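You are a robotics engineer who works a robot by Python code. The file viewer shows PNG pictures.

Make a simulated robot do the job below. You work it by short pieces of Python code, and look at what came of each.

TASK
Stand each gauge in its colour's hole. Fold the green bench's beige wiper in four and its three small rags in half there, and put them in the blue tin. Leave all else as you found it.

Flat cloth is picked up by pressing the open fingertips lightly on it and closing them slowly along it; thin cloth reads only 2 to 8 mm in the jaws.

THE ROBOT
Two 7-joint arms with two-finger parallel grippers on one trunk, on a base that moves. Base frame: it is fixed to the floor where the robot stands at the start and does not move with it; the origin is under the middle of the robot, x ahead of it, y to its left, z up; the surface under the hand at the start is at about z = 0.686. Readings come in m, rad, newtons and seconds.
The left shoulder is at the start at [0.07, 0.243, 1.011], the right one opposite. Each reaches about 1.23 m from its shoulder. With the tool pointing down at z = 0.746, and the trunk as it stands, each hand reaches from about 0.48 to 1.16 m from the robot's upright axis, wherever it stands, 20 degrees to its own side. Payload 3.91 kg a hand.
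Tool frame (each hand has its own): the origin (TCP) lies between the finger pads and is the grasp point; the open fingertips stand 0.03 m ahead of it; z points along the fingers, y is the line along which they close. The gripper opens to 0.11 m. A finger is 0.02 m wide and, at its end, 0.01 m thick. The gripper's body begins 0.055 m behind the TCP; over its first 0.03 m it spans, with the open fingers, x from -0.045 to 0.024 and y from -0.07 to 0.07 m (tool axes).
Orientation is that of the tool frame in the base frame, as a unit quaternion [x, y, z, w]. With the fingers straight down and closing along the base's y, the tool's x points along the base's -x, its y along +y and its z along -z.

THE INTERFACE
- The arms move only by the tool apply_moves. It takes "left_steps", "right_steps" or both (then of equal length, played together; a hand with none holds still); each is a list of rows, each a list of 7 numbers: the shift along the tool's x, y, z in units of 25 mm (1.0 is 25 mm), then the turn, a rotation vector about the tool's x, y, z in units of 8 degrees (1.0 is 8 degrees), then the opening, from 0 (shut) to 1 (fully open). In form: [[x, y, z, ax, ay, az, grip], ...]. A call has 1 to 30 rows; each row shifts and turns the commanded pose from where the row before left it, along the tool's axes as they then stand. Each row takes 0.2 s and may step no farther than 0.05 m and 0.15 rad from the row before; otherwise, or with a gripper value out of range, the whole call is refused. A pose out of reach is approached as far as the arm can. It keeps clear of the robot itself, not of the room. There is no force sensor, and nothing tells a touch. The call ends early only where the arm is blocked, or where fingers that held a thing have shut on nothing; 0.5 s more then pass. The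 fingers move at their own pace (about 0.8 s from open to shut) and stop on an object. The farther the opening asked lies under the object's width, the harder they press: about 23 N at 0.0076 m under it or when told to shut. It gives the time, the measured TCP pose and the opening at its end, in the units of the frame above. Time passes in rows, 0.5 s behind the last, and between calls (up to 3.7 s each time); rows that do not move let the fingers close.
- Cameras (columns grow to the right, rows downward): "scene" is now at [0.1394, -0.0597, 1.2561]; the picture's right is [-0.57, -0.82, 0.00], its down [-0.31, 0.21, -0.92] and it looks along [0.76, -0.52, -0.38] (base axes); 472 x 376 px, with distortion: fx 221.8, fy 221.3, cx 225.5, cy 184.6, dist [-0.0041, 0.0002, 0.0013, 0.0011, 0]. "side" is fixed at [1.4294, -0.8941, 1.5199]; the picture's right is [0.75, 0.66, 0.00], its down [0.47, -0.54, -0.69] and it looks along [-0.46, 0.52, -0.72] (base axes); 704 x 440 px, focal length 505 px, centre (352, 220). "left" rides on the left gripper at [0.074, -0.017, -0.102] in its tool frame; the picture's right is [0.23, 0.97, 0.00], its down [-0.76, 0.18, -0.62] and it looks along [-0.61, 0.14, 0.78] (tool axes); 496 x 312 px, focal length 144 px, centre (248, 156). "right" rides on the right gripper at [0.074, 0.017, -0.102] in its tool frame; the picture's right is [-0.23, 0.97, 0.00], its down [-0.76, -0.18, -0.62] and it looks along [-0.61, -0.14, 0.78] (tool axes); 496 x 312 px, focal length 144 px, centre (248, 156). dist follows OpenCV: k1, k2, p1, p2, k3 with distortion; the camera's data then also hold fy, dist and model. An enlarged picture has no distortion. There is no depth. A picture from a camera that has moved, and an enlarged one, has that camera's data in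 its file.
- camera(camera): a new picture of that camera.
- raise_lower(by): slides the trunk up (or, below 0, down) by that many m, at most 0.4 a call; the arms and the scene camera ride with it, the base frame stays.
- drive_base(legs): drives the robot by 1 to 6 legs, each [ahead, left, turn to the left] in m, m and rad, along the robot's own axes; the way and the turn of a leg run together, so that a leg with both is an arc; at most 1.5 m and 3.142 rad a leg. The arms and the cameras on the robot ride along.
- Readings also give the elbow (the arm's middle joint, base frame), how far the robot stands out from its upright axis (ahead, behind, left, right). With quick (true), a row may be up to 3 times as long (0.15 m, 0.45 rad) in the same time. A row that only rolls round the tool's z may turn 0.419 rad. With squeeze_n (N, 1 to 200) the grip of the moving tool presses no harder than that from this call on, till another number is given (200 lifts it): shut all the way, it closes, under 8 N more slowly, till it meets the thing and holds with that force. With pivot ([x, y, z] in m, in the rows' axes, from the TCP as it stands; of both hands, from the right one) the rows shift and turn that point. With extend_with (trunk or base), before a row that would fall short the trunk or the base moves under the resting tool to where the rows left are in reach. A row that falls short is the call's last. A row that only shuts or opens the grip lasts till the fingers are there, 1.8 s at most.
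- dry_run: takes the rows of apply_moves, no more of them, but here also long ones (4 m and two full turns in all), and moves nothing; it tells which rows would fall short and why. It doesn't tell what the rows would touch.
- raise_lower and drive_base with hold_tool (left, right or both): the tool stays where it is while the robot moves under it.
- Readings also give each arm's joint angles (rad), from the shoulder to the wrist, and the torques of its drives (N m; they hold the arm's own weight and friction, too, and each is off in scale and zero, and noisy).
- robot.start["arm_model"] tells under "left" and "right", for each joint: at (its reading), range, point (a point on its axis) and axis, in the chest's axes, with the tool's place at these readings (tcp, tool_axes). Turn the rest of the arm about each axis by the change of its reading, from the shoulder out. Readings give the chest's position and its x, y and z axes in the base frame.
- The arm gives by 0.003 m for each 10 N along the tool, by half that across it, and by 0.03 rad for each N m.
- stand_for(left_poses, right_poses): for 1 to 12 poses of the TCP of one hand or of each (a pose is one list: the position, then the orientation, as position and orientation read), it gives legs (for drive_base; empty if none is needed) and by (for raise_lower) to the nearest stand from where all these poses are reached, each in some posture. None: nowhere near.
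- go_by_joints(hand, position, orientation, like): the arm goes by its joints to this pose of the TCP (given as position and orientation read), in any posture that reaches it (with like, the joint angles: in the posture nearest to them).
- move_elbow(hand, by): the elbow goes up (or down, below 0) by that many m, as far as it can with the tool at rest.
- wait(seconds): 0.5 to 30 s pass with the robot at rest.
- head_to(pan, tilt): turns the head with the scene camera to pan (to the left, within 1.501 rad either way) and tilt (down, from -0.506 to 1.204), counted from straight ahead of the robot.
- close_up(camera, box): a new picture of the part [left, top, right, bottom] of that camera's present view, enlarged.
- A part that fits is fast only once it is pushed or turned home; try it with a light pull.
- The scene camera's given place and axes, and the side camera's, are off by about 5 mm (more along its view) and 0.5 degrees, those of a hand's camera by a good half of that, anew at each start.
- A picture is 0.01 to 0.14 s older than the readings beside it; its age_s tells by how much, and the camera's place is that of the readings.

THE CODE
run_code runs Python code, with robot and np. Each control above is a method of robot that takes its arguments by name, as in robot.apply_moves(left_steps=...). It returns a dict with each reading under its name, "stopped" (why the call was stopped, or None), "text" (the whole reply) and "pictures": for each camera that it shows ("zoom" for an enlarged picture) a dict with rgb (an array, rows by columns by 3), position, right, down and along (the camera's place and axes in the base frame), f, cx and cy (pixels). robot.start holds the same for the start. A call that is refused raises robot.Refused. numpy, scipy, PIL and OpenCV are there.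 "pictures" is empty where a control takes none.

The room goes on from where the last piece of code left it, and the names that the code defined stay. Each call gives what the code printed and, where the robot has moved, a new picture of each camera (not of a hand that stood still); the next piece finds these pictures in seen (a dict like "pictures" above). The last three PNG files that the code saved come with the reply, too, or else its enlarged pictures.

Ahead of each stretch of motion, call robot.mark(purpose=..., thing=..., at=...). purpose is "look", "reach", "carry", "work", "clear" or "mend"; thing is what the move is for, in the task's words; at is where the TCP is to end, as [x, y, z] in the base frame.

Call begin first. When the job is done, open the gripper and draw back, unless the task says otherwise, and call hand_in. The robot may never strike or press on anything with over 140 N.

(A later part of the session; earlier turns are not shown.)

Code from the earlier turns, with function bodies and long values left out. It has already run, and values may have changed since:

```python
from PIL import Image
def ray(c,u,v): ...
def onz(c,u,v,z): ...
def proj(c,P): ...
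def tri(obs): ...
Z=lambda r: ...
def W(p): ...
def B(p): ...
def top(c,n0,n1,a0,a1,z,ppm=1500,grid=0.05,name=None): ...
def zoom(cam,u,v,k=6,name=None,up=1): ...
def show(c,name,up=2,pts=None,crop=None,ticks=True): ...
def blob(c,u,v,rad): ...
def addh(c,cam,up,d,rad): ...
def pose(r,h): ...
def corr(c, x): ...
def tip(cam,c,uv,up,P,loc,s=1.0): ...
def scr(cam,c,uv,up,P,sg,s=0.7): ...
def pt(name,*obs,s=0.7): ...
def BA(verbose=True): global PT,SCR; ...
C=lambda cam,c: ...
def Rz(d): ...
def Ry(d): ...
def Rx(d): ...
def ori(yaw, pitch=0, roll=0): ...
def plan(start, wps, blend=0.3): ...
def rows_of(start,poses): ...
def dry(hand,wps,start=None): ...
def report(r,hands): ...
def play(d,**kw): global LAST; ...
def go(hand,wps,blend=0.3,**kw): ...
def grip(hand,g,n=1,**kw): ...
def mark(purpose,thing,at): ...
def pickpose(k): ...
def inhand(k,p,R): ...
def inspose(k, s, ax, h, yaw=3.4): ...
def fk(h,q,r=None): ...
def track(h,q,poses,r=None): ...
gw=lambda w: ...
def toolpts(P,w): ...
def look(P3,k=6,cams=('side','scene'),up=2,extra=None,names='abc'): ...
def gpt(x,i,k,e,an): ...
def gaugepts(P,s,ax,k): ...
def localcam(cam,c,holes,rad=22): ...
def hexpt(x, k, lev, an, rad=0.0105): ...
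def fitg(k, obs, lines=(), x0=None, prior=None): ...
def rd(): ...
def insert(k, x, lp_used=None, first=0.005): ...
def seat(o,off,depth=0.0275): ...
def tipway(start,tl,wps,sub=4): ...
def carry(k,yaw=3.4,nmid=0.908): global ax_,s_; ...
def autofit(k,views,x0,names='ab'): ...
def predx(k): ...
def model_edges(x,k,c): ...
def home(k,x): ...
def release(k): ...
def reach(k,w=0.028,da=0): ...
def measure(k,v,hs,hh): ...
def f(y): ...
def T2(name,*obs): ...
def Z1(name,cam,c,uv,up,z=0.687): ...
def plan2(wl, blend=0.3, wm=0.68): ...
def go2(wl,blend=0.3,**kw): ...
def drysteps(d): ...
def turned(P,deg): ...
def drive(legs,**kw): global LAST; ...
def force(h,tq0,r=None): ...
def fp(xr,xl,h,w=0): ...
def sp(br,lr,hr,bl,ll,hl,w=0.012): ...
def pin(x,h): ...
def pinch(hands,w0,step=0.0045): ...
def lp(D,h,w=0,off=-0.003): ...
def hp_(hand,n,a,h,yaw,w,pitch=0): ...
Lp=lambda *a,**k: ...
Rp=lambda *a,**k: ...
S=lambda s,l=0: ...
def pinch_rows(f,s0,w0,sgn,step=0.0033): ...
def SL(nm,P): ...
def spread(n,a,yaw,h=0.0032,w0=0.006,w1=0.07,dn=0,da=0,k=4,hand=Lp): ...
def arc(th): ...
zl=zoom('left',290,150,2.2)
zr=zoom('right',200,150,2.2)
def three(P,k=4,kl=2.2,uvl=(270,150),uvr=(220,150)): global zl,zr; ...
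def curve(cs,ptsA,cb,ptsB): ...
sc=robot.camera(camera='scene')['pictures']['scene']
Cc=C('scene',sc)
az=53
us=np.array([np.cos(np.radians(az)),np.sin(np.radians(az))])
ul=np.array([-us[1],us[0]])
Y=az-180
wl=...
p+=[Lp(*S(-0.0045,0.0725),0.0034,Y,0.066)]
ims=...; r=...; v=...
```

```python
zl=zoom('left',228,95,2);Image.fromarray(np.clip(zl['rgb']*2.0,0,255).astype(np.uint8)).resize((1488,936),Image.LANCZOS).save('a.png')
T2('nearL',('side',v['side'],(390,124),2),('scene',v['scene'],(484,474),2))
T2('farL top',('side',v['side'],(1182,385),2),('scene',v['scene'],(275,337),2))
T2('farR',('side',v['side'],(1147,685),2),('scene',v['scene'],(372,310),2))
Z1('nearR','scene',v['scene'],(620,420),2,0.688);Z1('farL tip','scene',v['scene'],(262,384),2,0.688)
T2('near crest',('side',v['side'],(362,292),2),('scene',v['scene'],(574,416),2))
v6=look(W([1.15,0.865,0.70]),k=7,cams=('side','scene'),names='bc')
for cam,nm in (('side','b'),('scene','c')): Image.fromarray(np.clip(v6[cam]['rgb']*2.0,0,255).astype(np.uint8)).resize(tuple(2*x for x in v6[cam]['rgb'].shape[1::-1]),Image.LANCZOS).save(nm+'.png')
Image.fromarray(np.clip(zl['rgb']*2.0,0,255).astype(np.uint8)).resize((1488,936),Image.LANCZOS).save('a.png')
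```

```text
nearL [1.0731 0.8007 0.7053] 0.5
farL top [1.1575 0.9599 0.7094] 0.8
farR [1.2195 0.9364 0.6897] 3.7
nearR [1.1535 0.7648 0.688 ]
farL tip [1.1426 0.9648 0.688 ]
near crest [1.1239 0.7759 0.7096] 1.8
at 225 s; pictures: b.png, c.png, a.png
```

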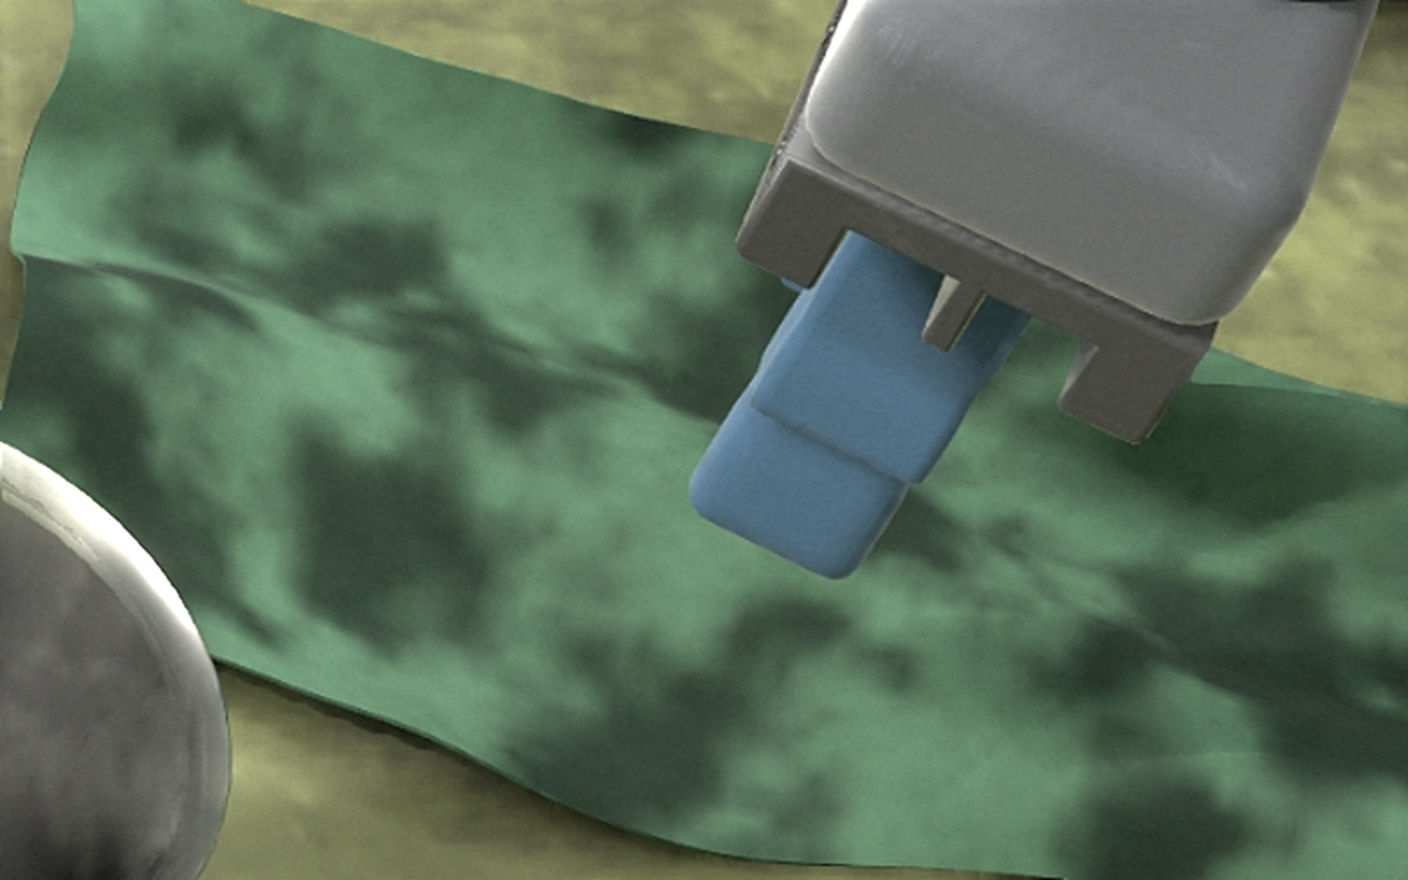

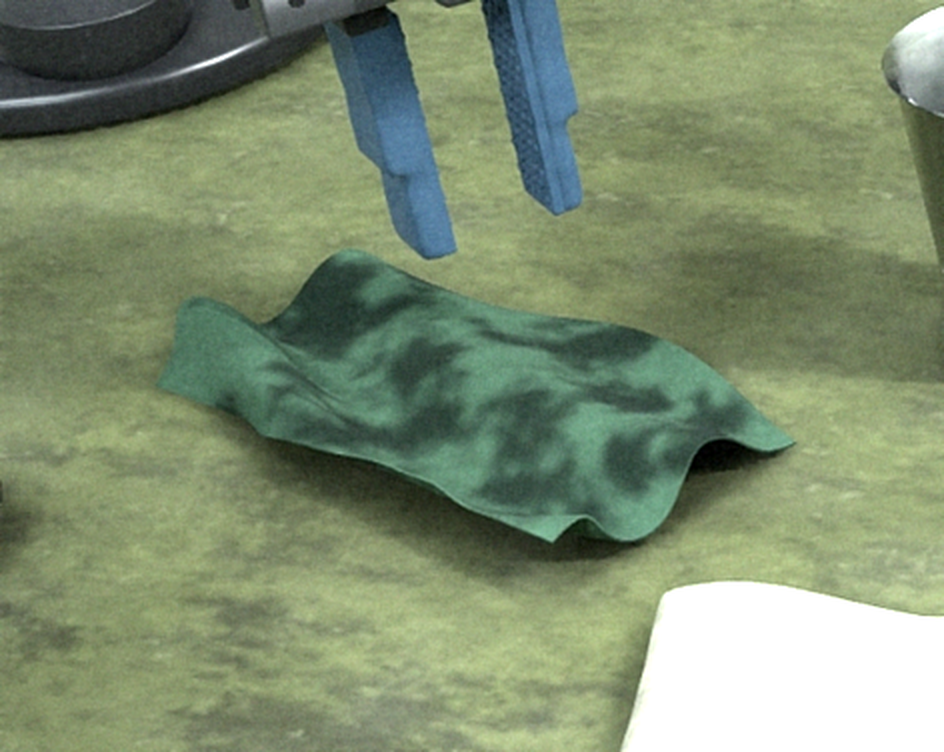

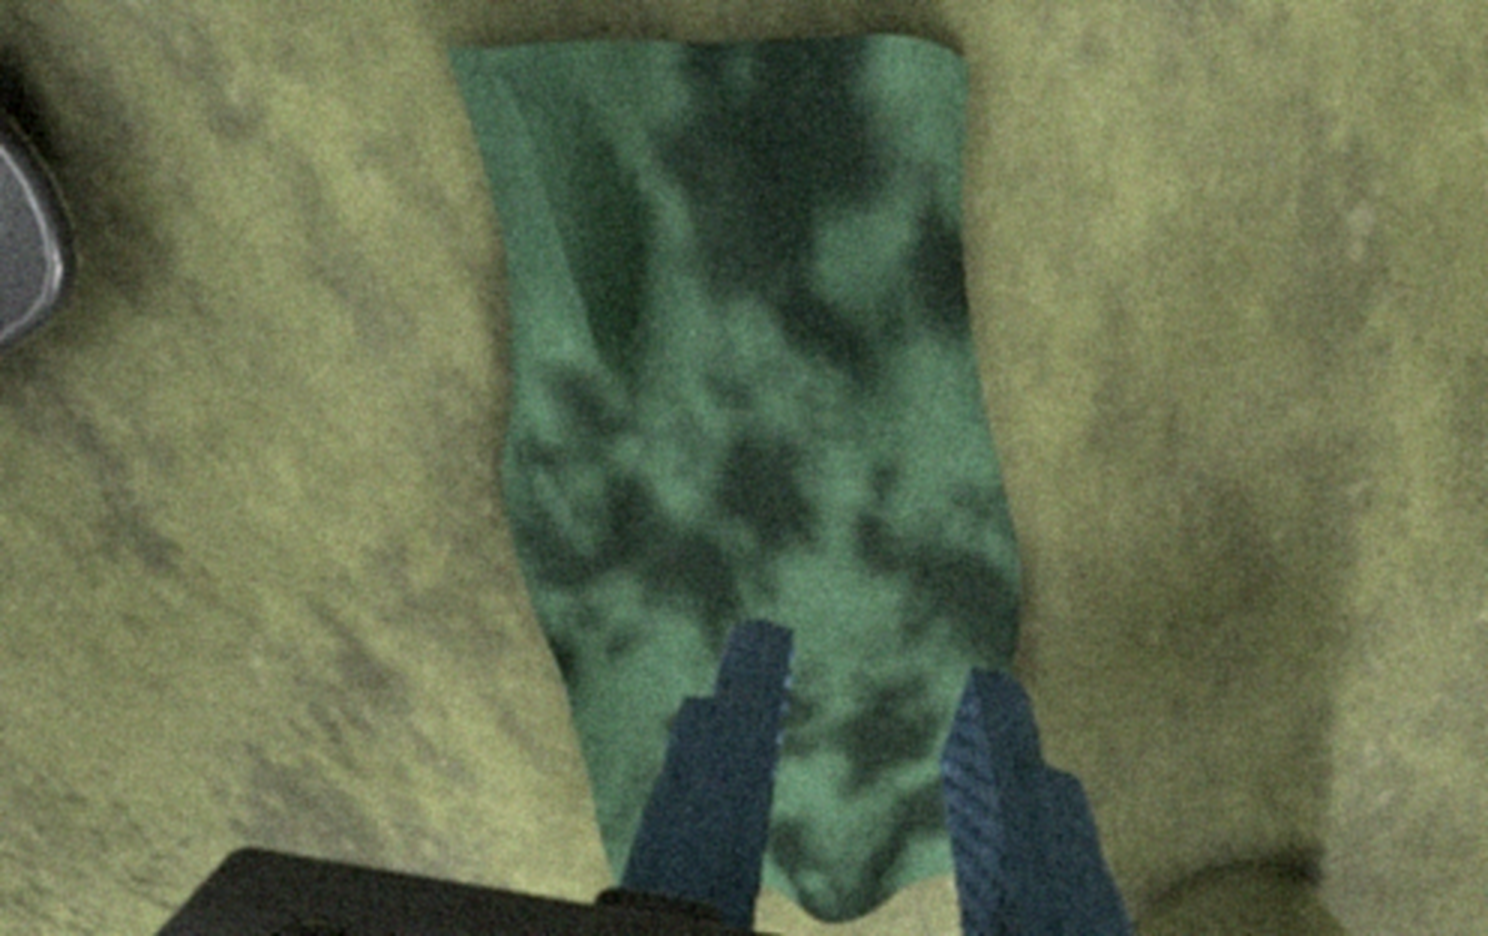

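```python
az=67.6;O=np.array([1.148,0.867]);us=np.array([np.cos(np.radians(az)),np.sin(np.radians(az))]);ul=np.array([-us[1],us[0]])
Y=az-180
wl=[({'left':Lp(*S(0.068,0),0.04,Y,0.006)},0.12),({'left':Lp(*S(0.068,0),0.012,Y,0.006)},0.08),({'left':Lp(*S(0.068,0),0.0032,Y,0.006)},0.03)]
p=plan2(wl,0.2)['left']
p+=spread(*S(0.068,0),Y,dn=us[0]*0.003,da=us[1]*0.003,w1=0.086,k=6)
p+=[Lp(*S(0.0715,0),0.0034,Y,0.086)]
r=drysteps({'left':p})
if 'every row' in r['text']:
    mark('work','green rag',p[-1][0])
    r=play({'left':p})
    r=go2([({'left':Lp(*S(0.066,0),0.03,Y,0.086)},0.1),({'left':Lp(*S(0.0,0),0.05,Y,0.045)},0.14),({'left':Lp(*S(-0.06,0),0.045,Y,0.006)},0.12)])
    def gl(P=[1.15,0.865,0.70],k=6,uv=(228,95),kl=2):
        global zl
        v=look(W(P),k=k,cams=('side','scene'),names='ab')
        for cam,nm in (('side','a'),('scene','b')): Image.fromarray(np.clip(v[cam]['rgb']*1.8,0,255).astype(np.uint8)).resize(tuple(2*x for x in v[cam]['rgb'].shape[1::-1]),Image.LANCZOS).save(nm+'.png')
        zl=zoom('left',*uv,kl);Image.fromarray(np.clip(zl['rgb']*1.8,0,255).astype(np.uint8)).resize((992,624),Image.LANCZOS).save('c.png')
        return v
    v=gl(k=5)
```

```text
every row is in reach
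left B [1.1743 0.9322 0.7183] err mm [-0.922  -0.9369  0.9   ] rot err deg [-0.1255 -0.1918 -0.0368] w 0.0864 elbow [0.6702 0.9877 0.9619] q [1.468, 0.496, -1.564, 1.031, 1.513, -1.477, -1.773]
t 228.6 stopped None chest [0.4751, 0.0256, 1.0113]
left B [1.1242 0.8115 0.7584] err mm [-0.8972 -0.0355 -0.6   ] rot err deg [ 0.1918 -0.1255  0.0758] w 0.0054 elbow [0.655  1.0051 0.983 ] q [1.515, 0.539, -1.58, 1.363, 1.52, -1.517, -1.482]
t 230.5 stopped None chest [0.4754, 0.0255, 1.0099]
at 231 s; pictures: scene, left, side, a.png, b.png, c.png
```

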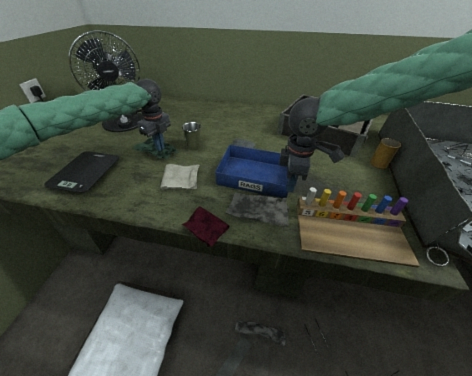

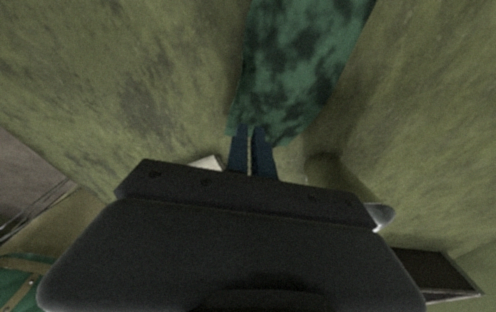

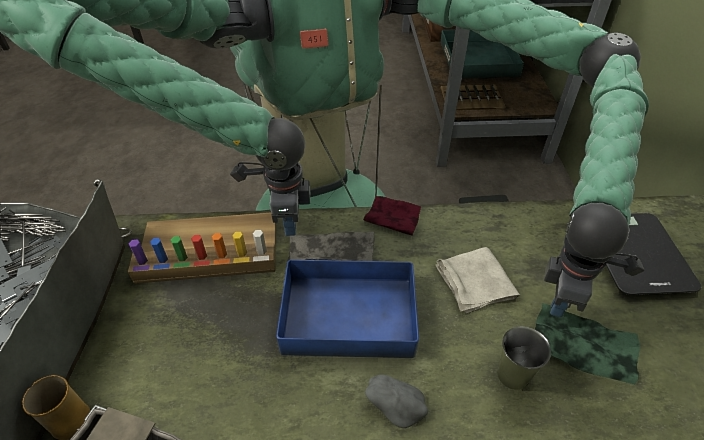

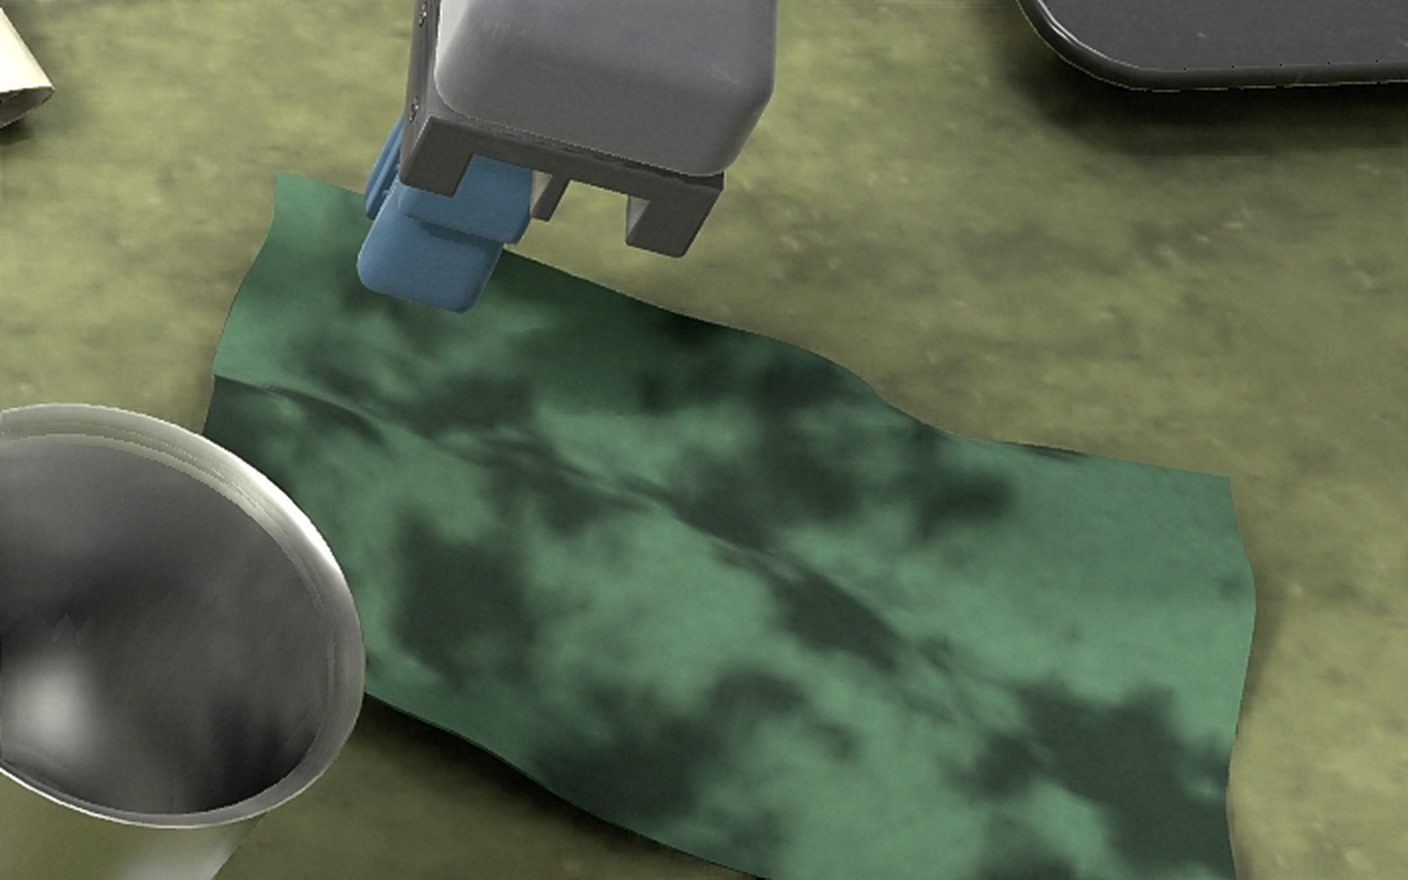

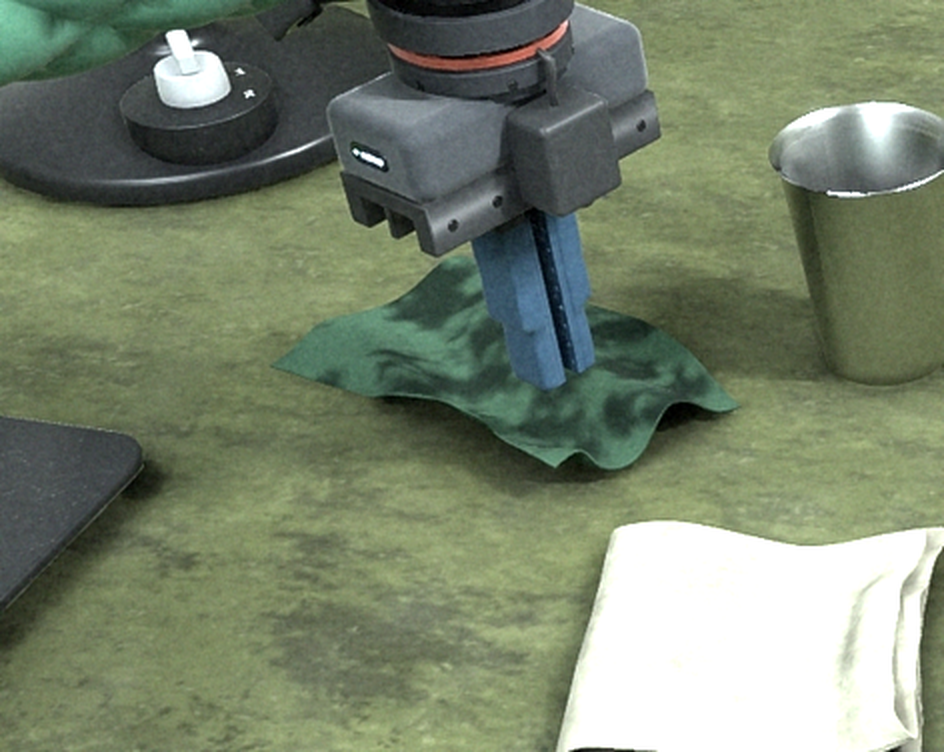

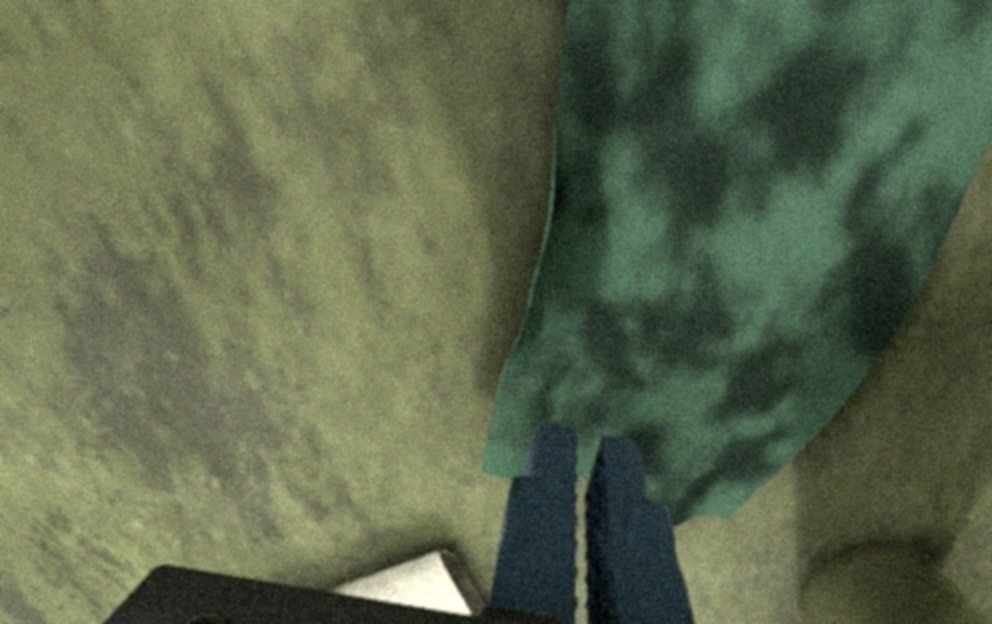

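```python
nl=T2('nearL',('side',v['side'],(277,172),2),('scene',v['scene'],(556,467),2))
nr=T2('nearR',('left',zl,(733,517),2),('scene',v['scene'],(741,407),2))
fl=T2('farL',('side',v['side'],(1229,477),2),('scene',v['scene'],(271,367),2))
T2('near crest',('side',v['side'],(214,376),2),('scene',v['scene'],(676,403),2))
Z1('valley','scene',v['scene'],(618,469),2,0.688)
vv=look(W([1.17,0.86,0.70]),k=4,cams=('side',))
ims=[top(C('side',vv['side']),1.02,1.30,0.68,1.01,0.69,2500,0.05)]
Image.fromarray(np.clip(np.hstack(ims)*1.6,0,255).astype(np.uint8)).save('c.png')
```

```text
nearL [1.0908 0.8006 0.7046] 0.4
nearR [1.1737 0.7577 0.6847] 0.4
farL [1.1556 0.9679 0.686 ] 1.0
near crest [1.1387 0.7709 0.7085] 2.0
valley [1.1156 0.788  0.688 ]
at 231 s; pictures: a.png, c.png
```

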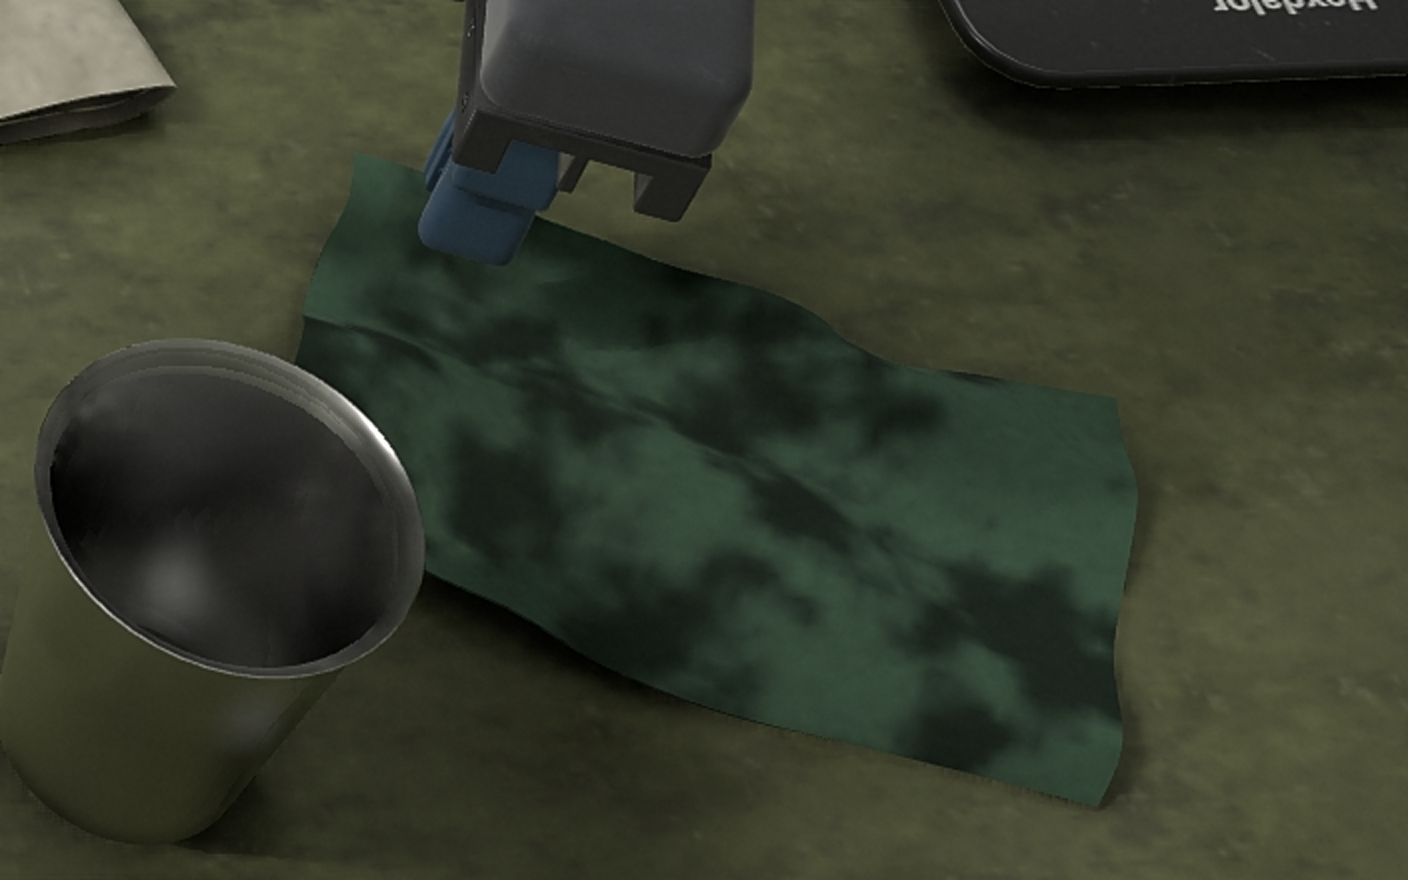

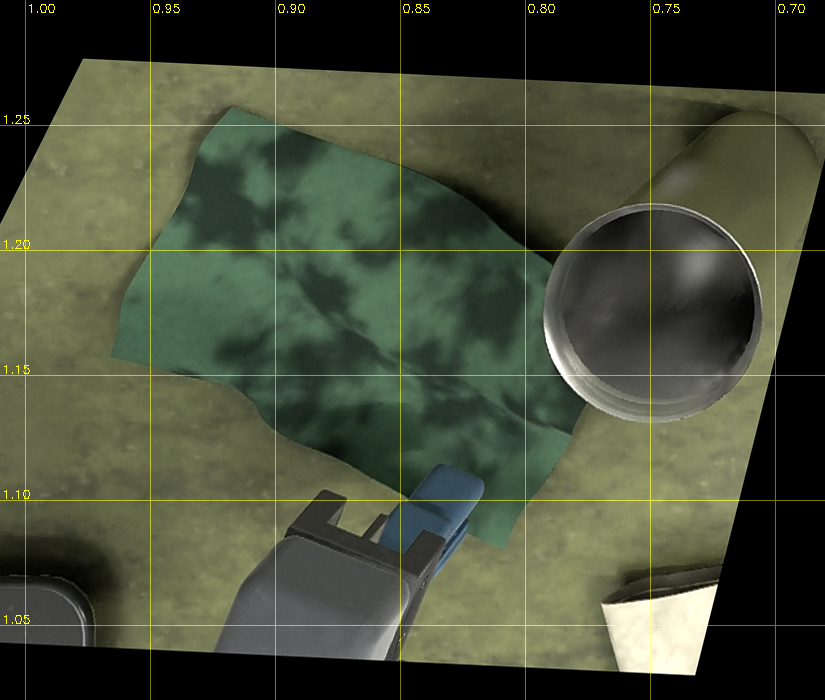

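```python
az=64.8;O=np.array([1.169,0.860]);us=np.array([np.cos(np.radians(az)),np.sin(np.radians(az))]);ul=np.array([-us[1],us[0]])
Y=az-180
wl=[({'left':Lp(*S(-0.062,0.003),0.026,Y,0.006)},0.08),({'left':Lp(*S(-0.062,0.008),0.012,Y,0.006)},0.05),({'left':Lp(*S(-0.062,0.014),0.0032,Y,0.006)},0.035),({'left':Lp(*S(-0.062,0.030),0.0032,Y,0.006)},0.05)]
p=plan2(wl,0.2)['left']
p+=spread(*S(-0.062,0.030),Y,dn=ul[0]*0.004,da=ul[1]*0.004,w1=0.086,k=6)
p+=[Lp(*S(-0.0625,0.0345),0.0034,Y,0.086)]
r=drysteps({'left':p})
if 'every row' in r['text']:
    mark('work','green rag',p[-1][0])
    r=play({'left':p})
    mark('reach','green rag',Lp(*S(-0.066,0.033),0.0,az-90,0.032)[0])
    r=go2([({'left':Lp(*S(-0.062,0.035),0.035,Y,0.086)},0.1),({'left':Lp(*S(-0.064,0.035),0.06,Y+40,0.05)},0.14),({'left':Lp(*S(-0.066,0.033),0.045,az-90,0.032)},0.12)])
    v=gl(k=4.5,uv=(270,125),kl=2)
```

```text
every row is in reach
left B [1.1098 0.8179 0.7181] err mm [-1.3311 -0.2495  0.7   ] rot err deg [ 0.065   0.0943 -0.0448] w 0.086 elbow [0.6443 1.0127 0.964 ] q [1.478, 0.564, -1.599, 1.388, 1.503, -1.477, -1.529]
t 233.8 stopped None chest [0.4749, 0.0256, 1.0083]
left B [1.1098 0.8147 0.7583] err mm [-1.2133  0.3734 -0.7   ] rot err deg [-0.2255 -0.0414  0.0047] w 0.0313 elbow [0.6428 1.0155 0.976 ] q [1.494, 0.569, -1.552, 1.405, 1.506, -1.527, 0.051]
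t 237.2 stopped None chest [0.4753, 0.0256, 1.0108]
at 237 s; pictures: scene, left, side, a.png, b.png, c.png
```

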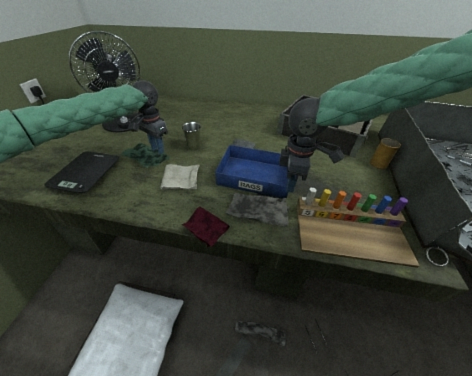

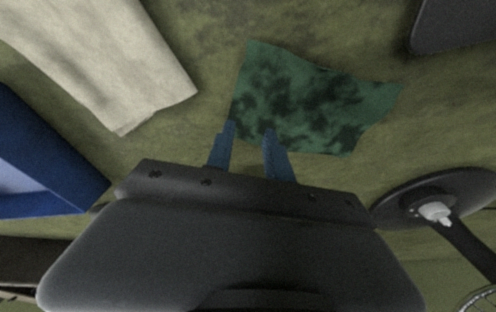

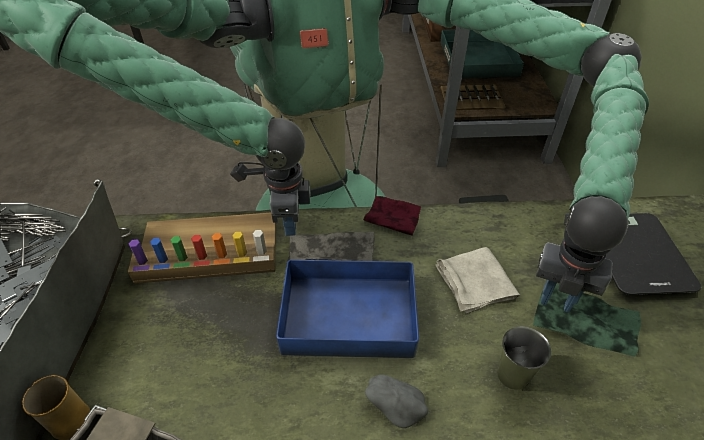

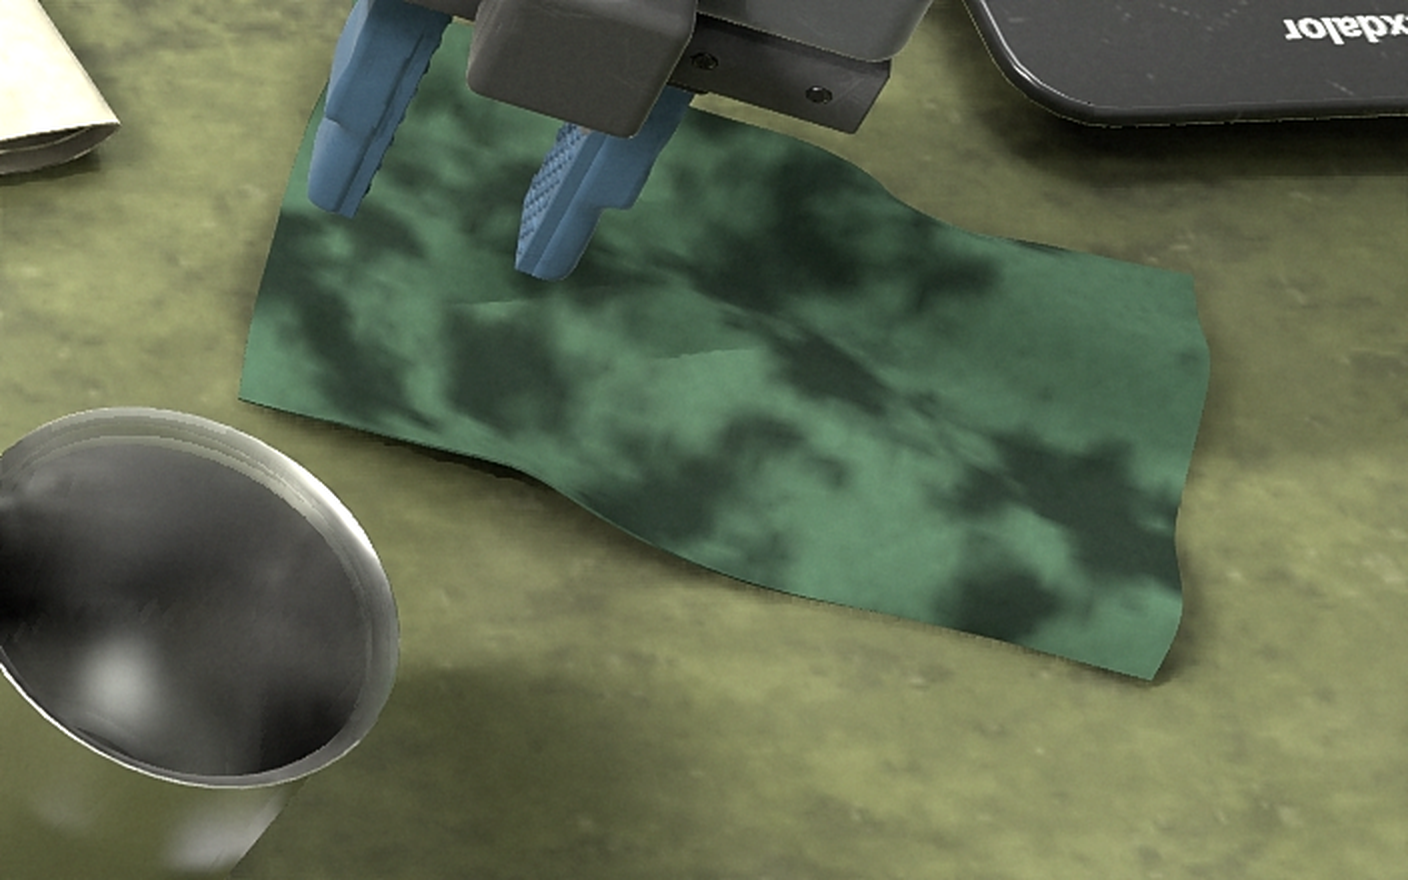

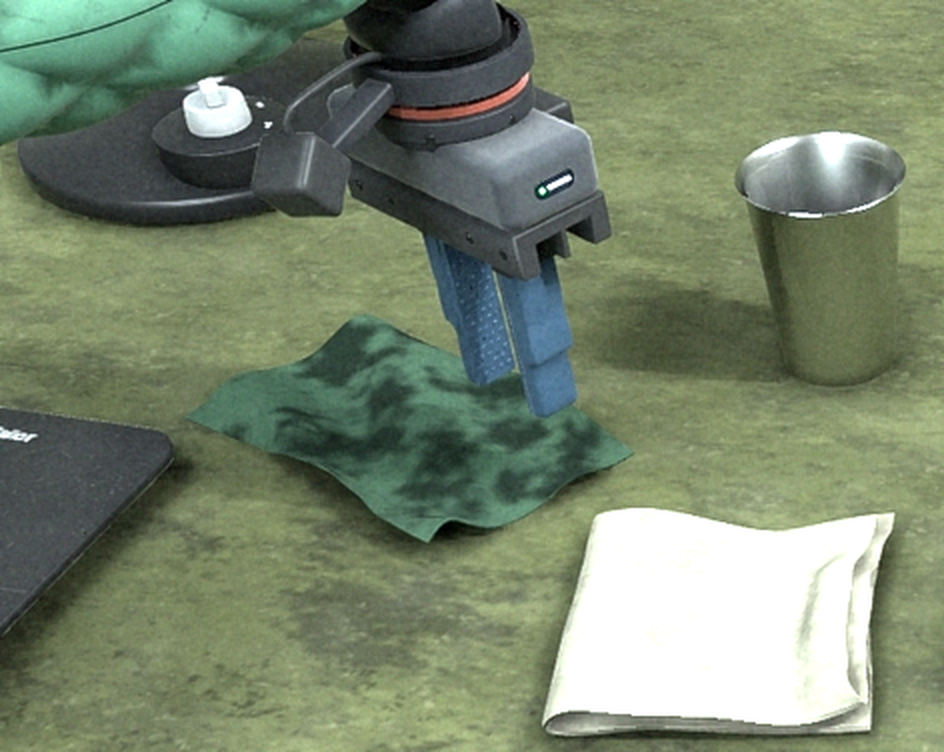

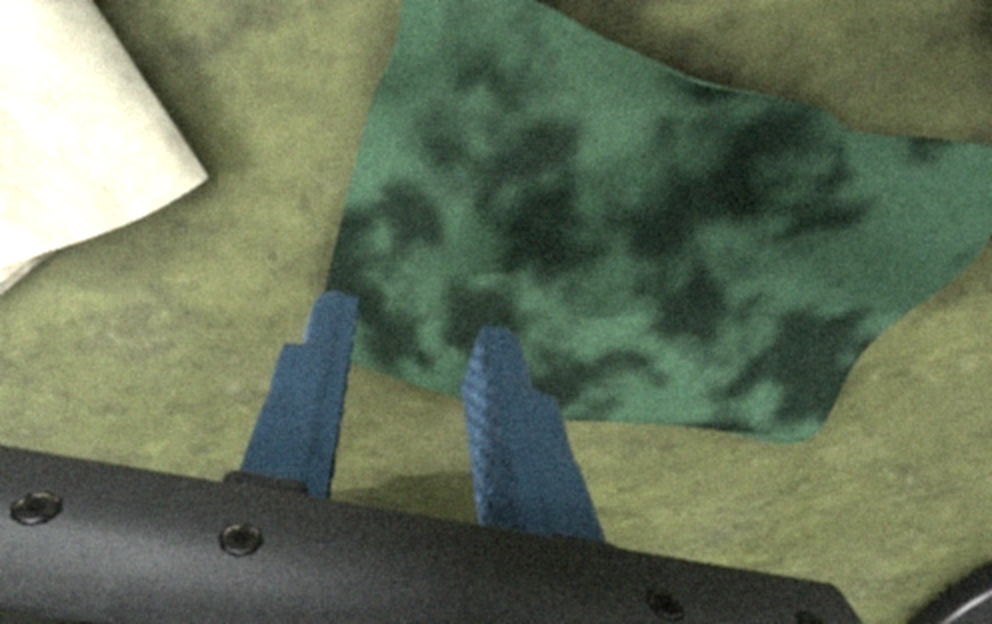

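```python
nr=T2('nearR',('side',v['side'],(239,399),2),('scene',v['scene'],(634,455),2))
fl=T2('farL',('side',v['side'],(1190,274),2),('scene',v['scene'],(187,417),2))
fr=Z1('farR','side',v['side'],(1153,681),2,0.689)
cl=robot.camera(camera='left')['pictures']['left']
zl2=zoom('left',270,80,2.5);Image.fromarray(np.clip(zl2['rgb']*1.8,0,255).astype(np.uint8)).resize((992,624),Image.LANCZOS).save('a.png')
nl=T2('nearL',('left',cl,(248,39),1),('scene',v['scene'],(429,543),2))
ims=[top(C('left',cl),1.0,1.27,0.73,1.02,0.688,2400,0.05),top(C('side',v['side']),1.0,1.27,0.73,1.02,0.688,2400,0.05)]
Image.fromarray(np.clip(np.hstack(ims)*1.6,0,255).astype(np.uint8)).save('c.png')
```

```text
nearR [1.1275 0.7768 0.6852] 0.3
farL [1.1077 0.9921 0.6871] 1.0
farR [1.2039 0.9412 0.689 ]
nearL [1.0341 0.8298 0.6958] 1.3
at 237 s; pictures: a.png, c.png
```

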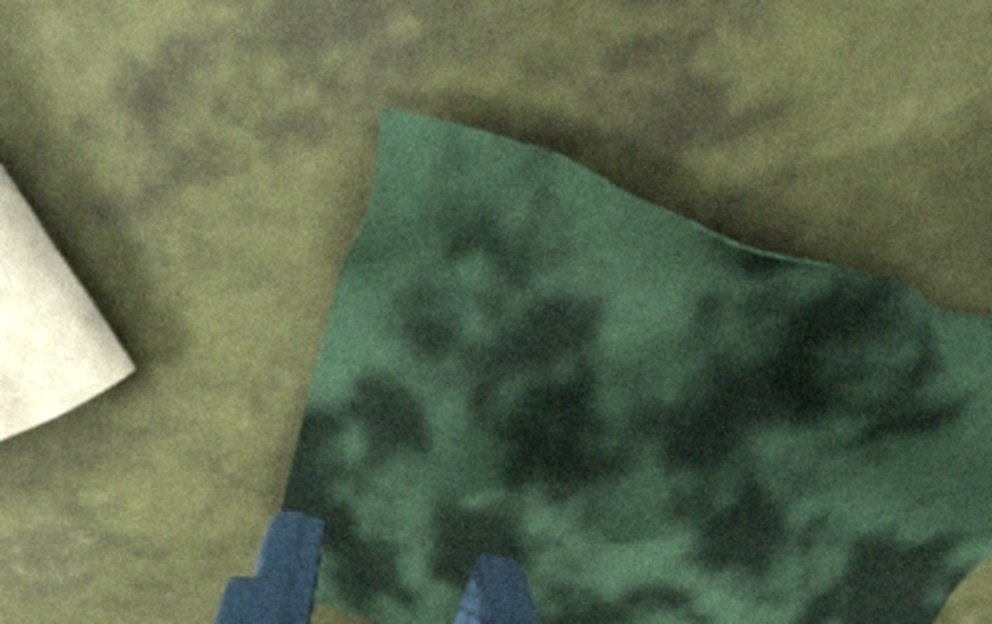

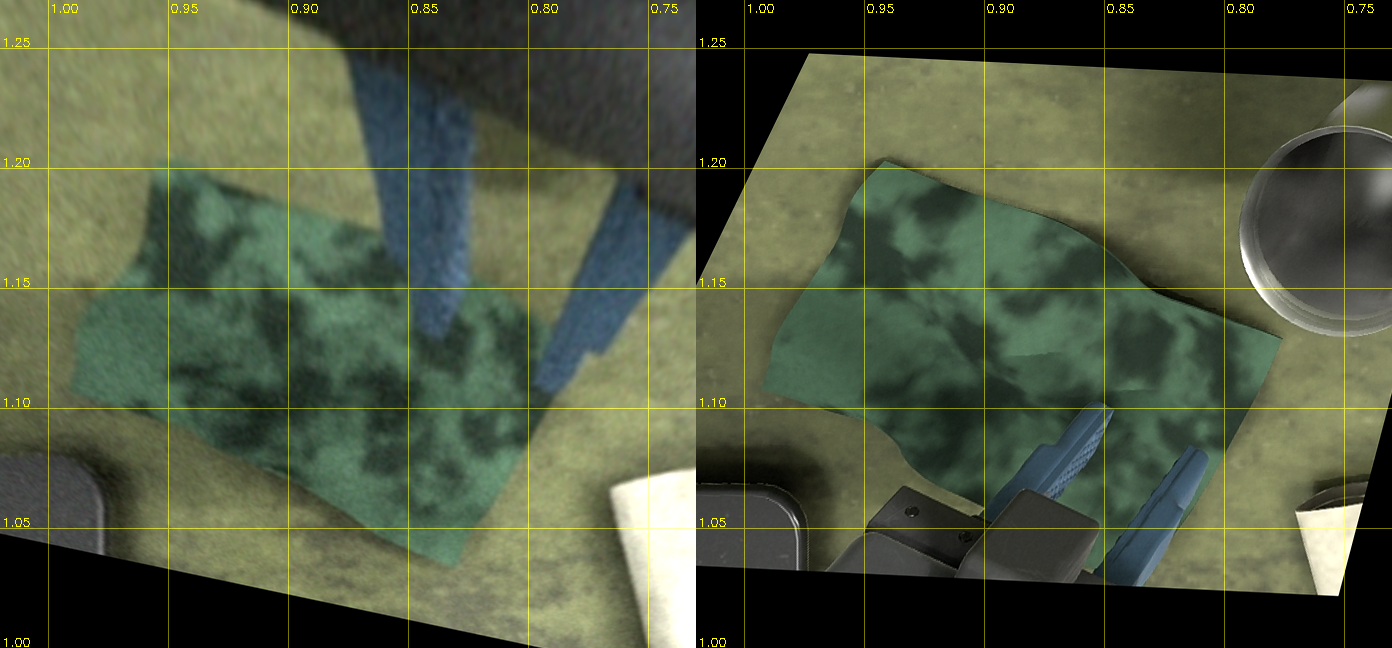

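```python
az=65.0;O=np.array([1.0805,0.802]);us=np.array([np.cos(np.radians(az)),np.sin(np.radians(az))]);ul=np.array([-us[1],us[0]])
Y=63-90;w0=0.031;s0=0.007+w0/2;hL=-0.0006
mark('reach','green rag',Lp(*S(s0),hL,Y,w0)[0])
d=plan2([({'left':Lp(*S(s0),0.02,Y,w0)},0.08),({'left':Lp(*S(s0),0.006,Y,w0)},0.05),({'left':Lp(*S(s0),hL,Y,w0)},0.025)],0.2)
d['left']+=[Lp(*S(s0),hL-0.0001,Y,w0)]
r=play(d)
zl=zoom('left',250,125,3);Image.fromarray(np.clip(zl['rgb']*1.8,0,255).astype(np.uint8)).resize((992,624),Image.LANCZOS).save('a.png')
d={'left':pinch_rows(lambda s,w:Lp(*S(s),hL,Y,w),s0,w0,1)}
d['left']+=[d['left'][-1]]
r=play(d)
zl=zoom('left',270,125,2);Image.fromarray(np.clip(zl['rgb']*1.8,0,255).astype(np.uint8)).resize((992,624),Image.LANCZOS).save('b.png')
v=look(W([1.12,0.88,0.70]),k=4.5,cams=('side',),names='c')
```

```text
left B [1.0891 0.8221 0.7182] err mm [-0.8911 -0.3392  4.9   ] rot err deg [-0.0941 -0.1319 -0.1668] w 0.0313 elbow [0.6271 1.0265 0.959 ] q [1.457, 0.602, -1.574, 1.447, 1.48, -1.484, 0.028]
t 238.5 stopped None chest [0.474, 0.0261, 1.0108]
left B [1.0951 0.8341 0.7182] err mm [-0.9711 -1.1985  4.8   ] rot err deg [-0.0941 -0.1319 -0.0066] w 0.0022 elbow [0.6278 1.0258 0.958 ] q [1.456, 0.602, -1.569, 1.419, 1.482, -1.485, 0.002]
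t 240.8 stopped None chest [0.4739, 0.0261, 1.0105]
at 241 s; pictures: scene, left, side, a.png, b.png, c.png
```

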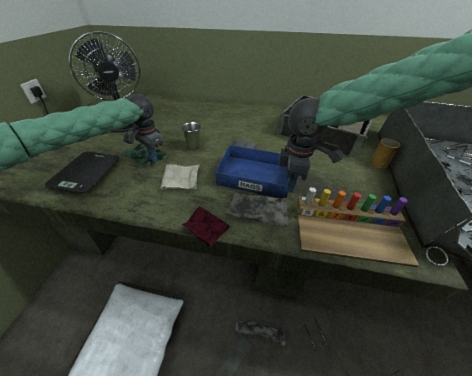

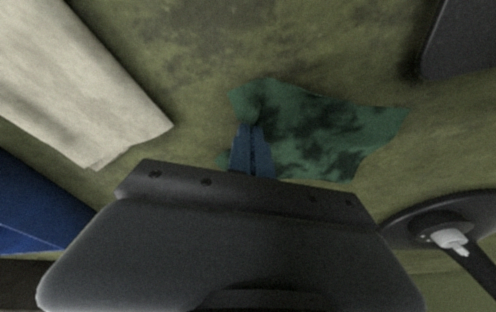

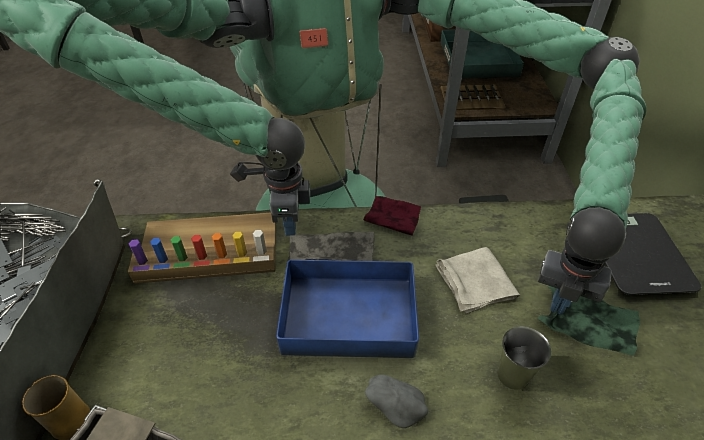

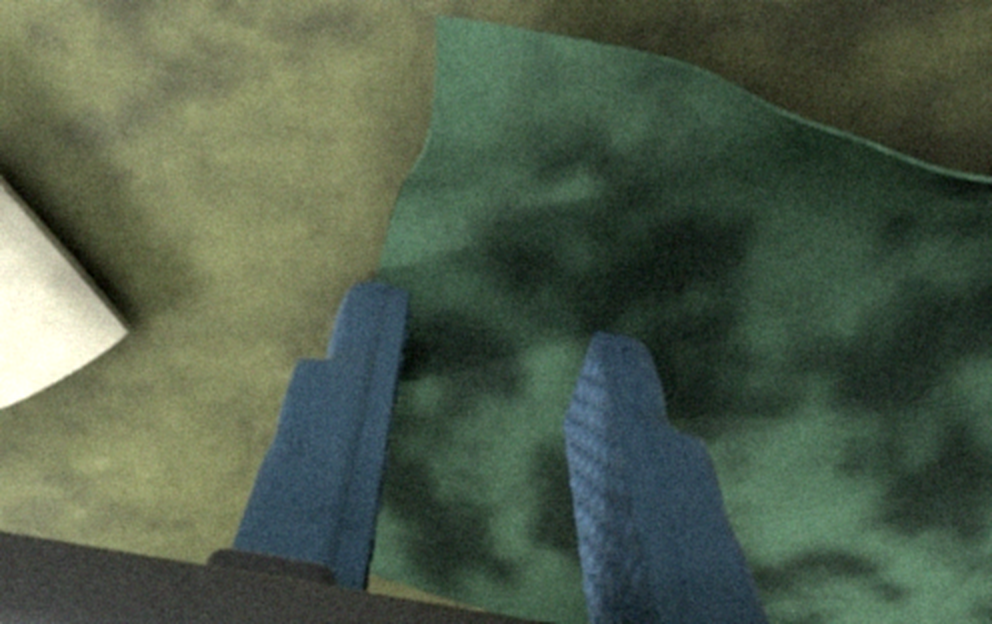

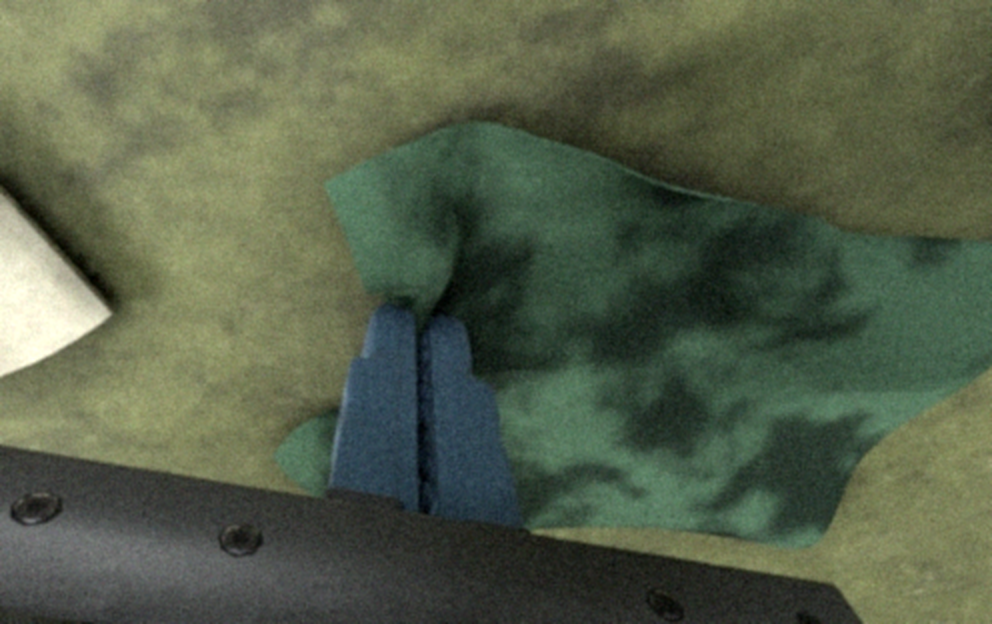

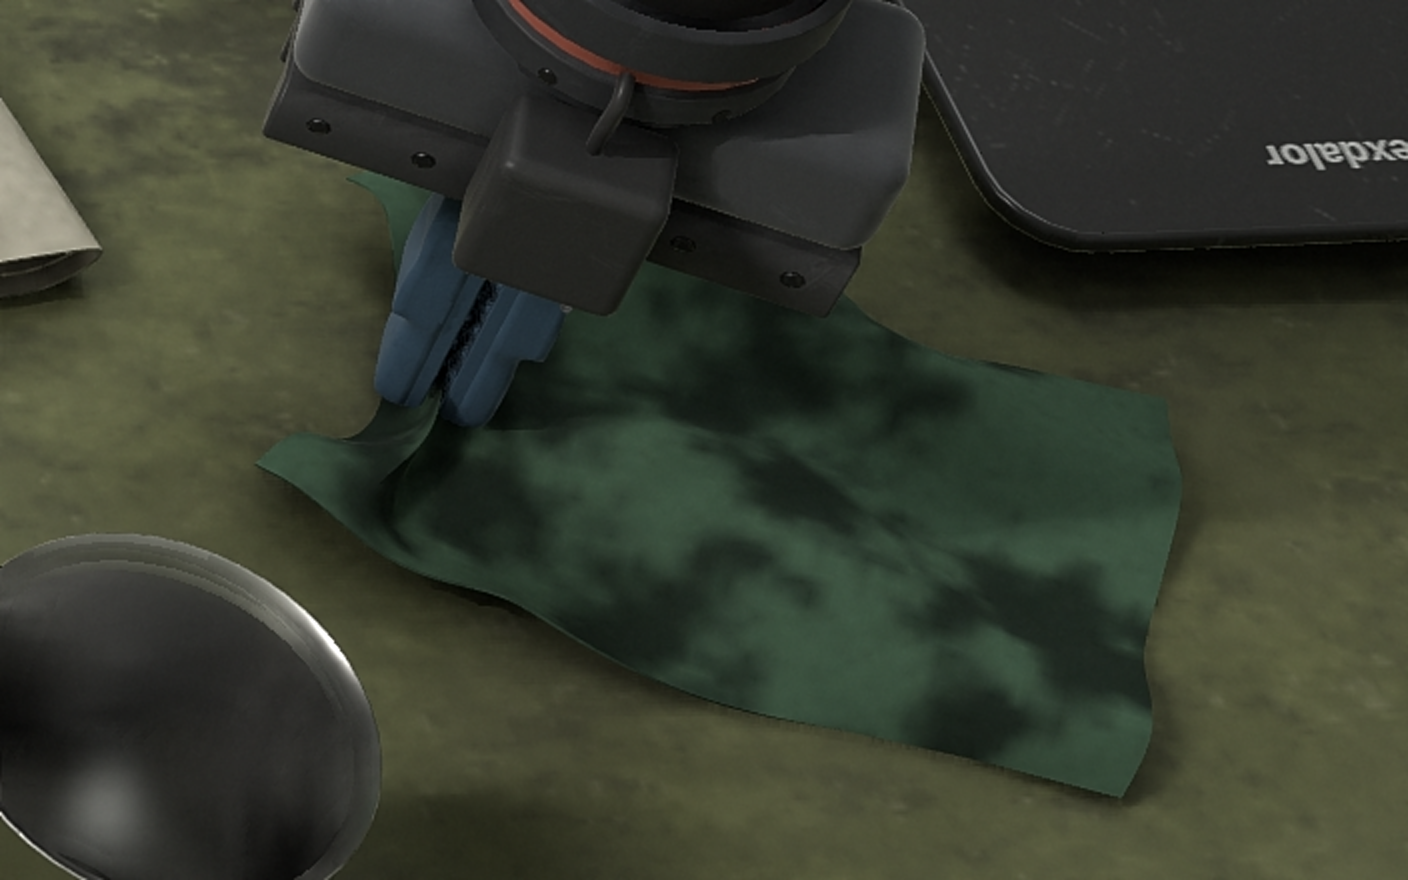

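```python
sp=s0+(w0-0.0025)/2;mid=0.090
pts=[(sp+0.0003,0.005),(sp+0.002,0.014),(sp+0.007,0.025),(sp+0.015,0.035),(sp+0.026,0.043),(sp+0.038,0.047),(sp+0.050,0.047),(sp+0.062,0.044)]
mark('work','green rag',Lp(*S(0.125),0.014,Y,0)[0])
r=play({'left':[Lp(*S(s),h,Y,0) for s,h in pts]})
v=gl(P=[1.12,0.89,0.70],k=4.5,uv=(270,125),kl=2)
def SLp(P): q=np.array(P[:2])-O;return np.round([q@us,q@ul],4)
```

```text
left B [1.1211 0.8912 0.7569] err mm [-1.0839 -0.2863 -1.1   ] rot err deg [-0.0941 -0.1319 -0.0066] w 0.0022 elbow [0.6313 1.0252 0.977 ] q [1.501, 0.597, -1.553, 1.295, 1.515, -1.525, -0.12]
t 243.4 stopped None chest [0.4754, 0.0258, 1.0084]
at 243 s; pictures: scene, left, side, a.png, b.png, c.png
```

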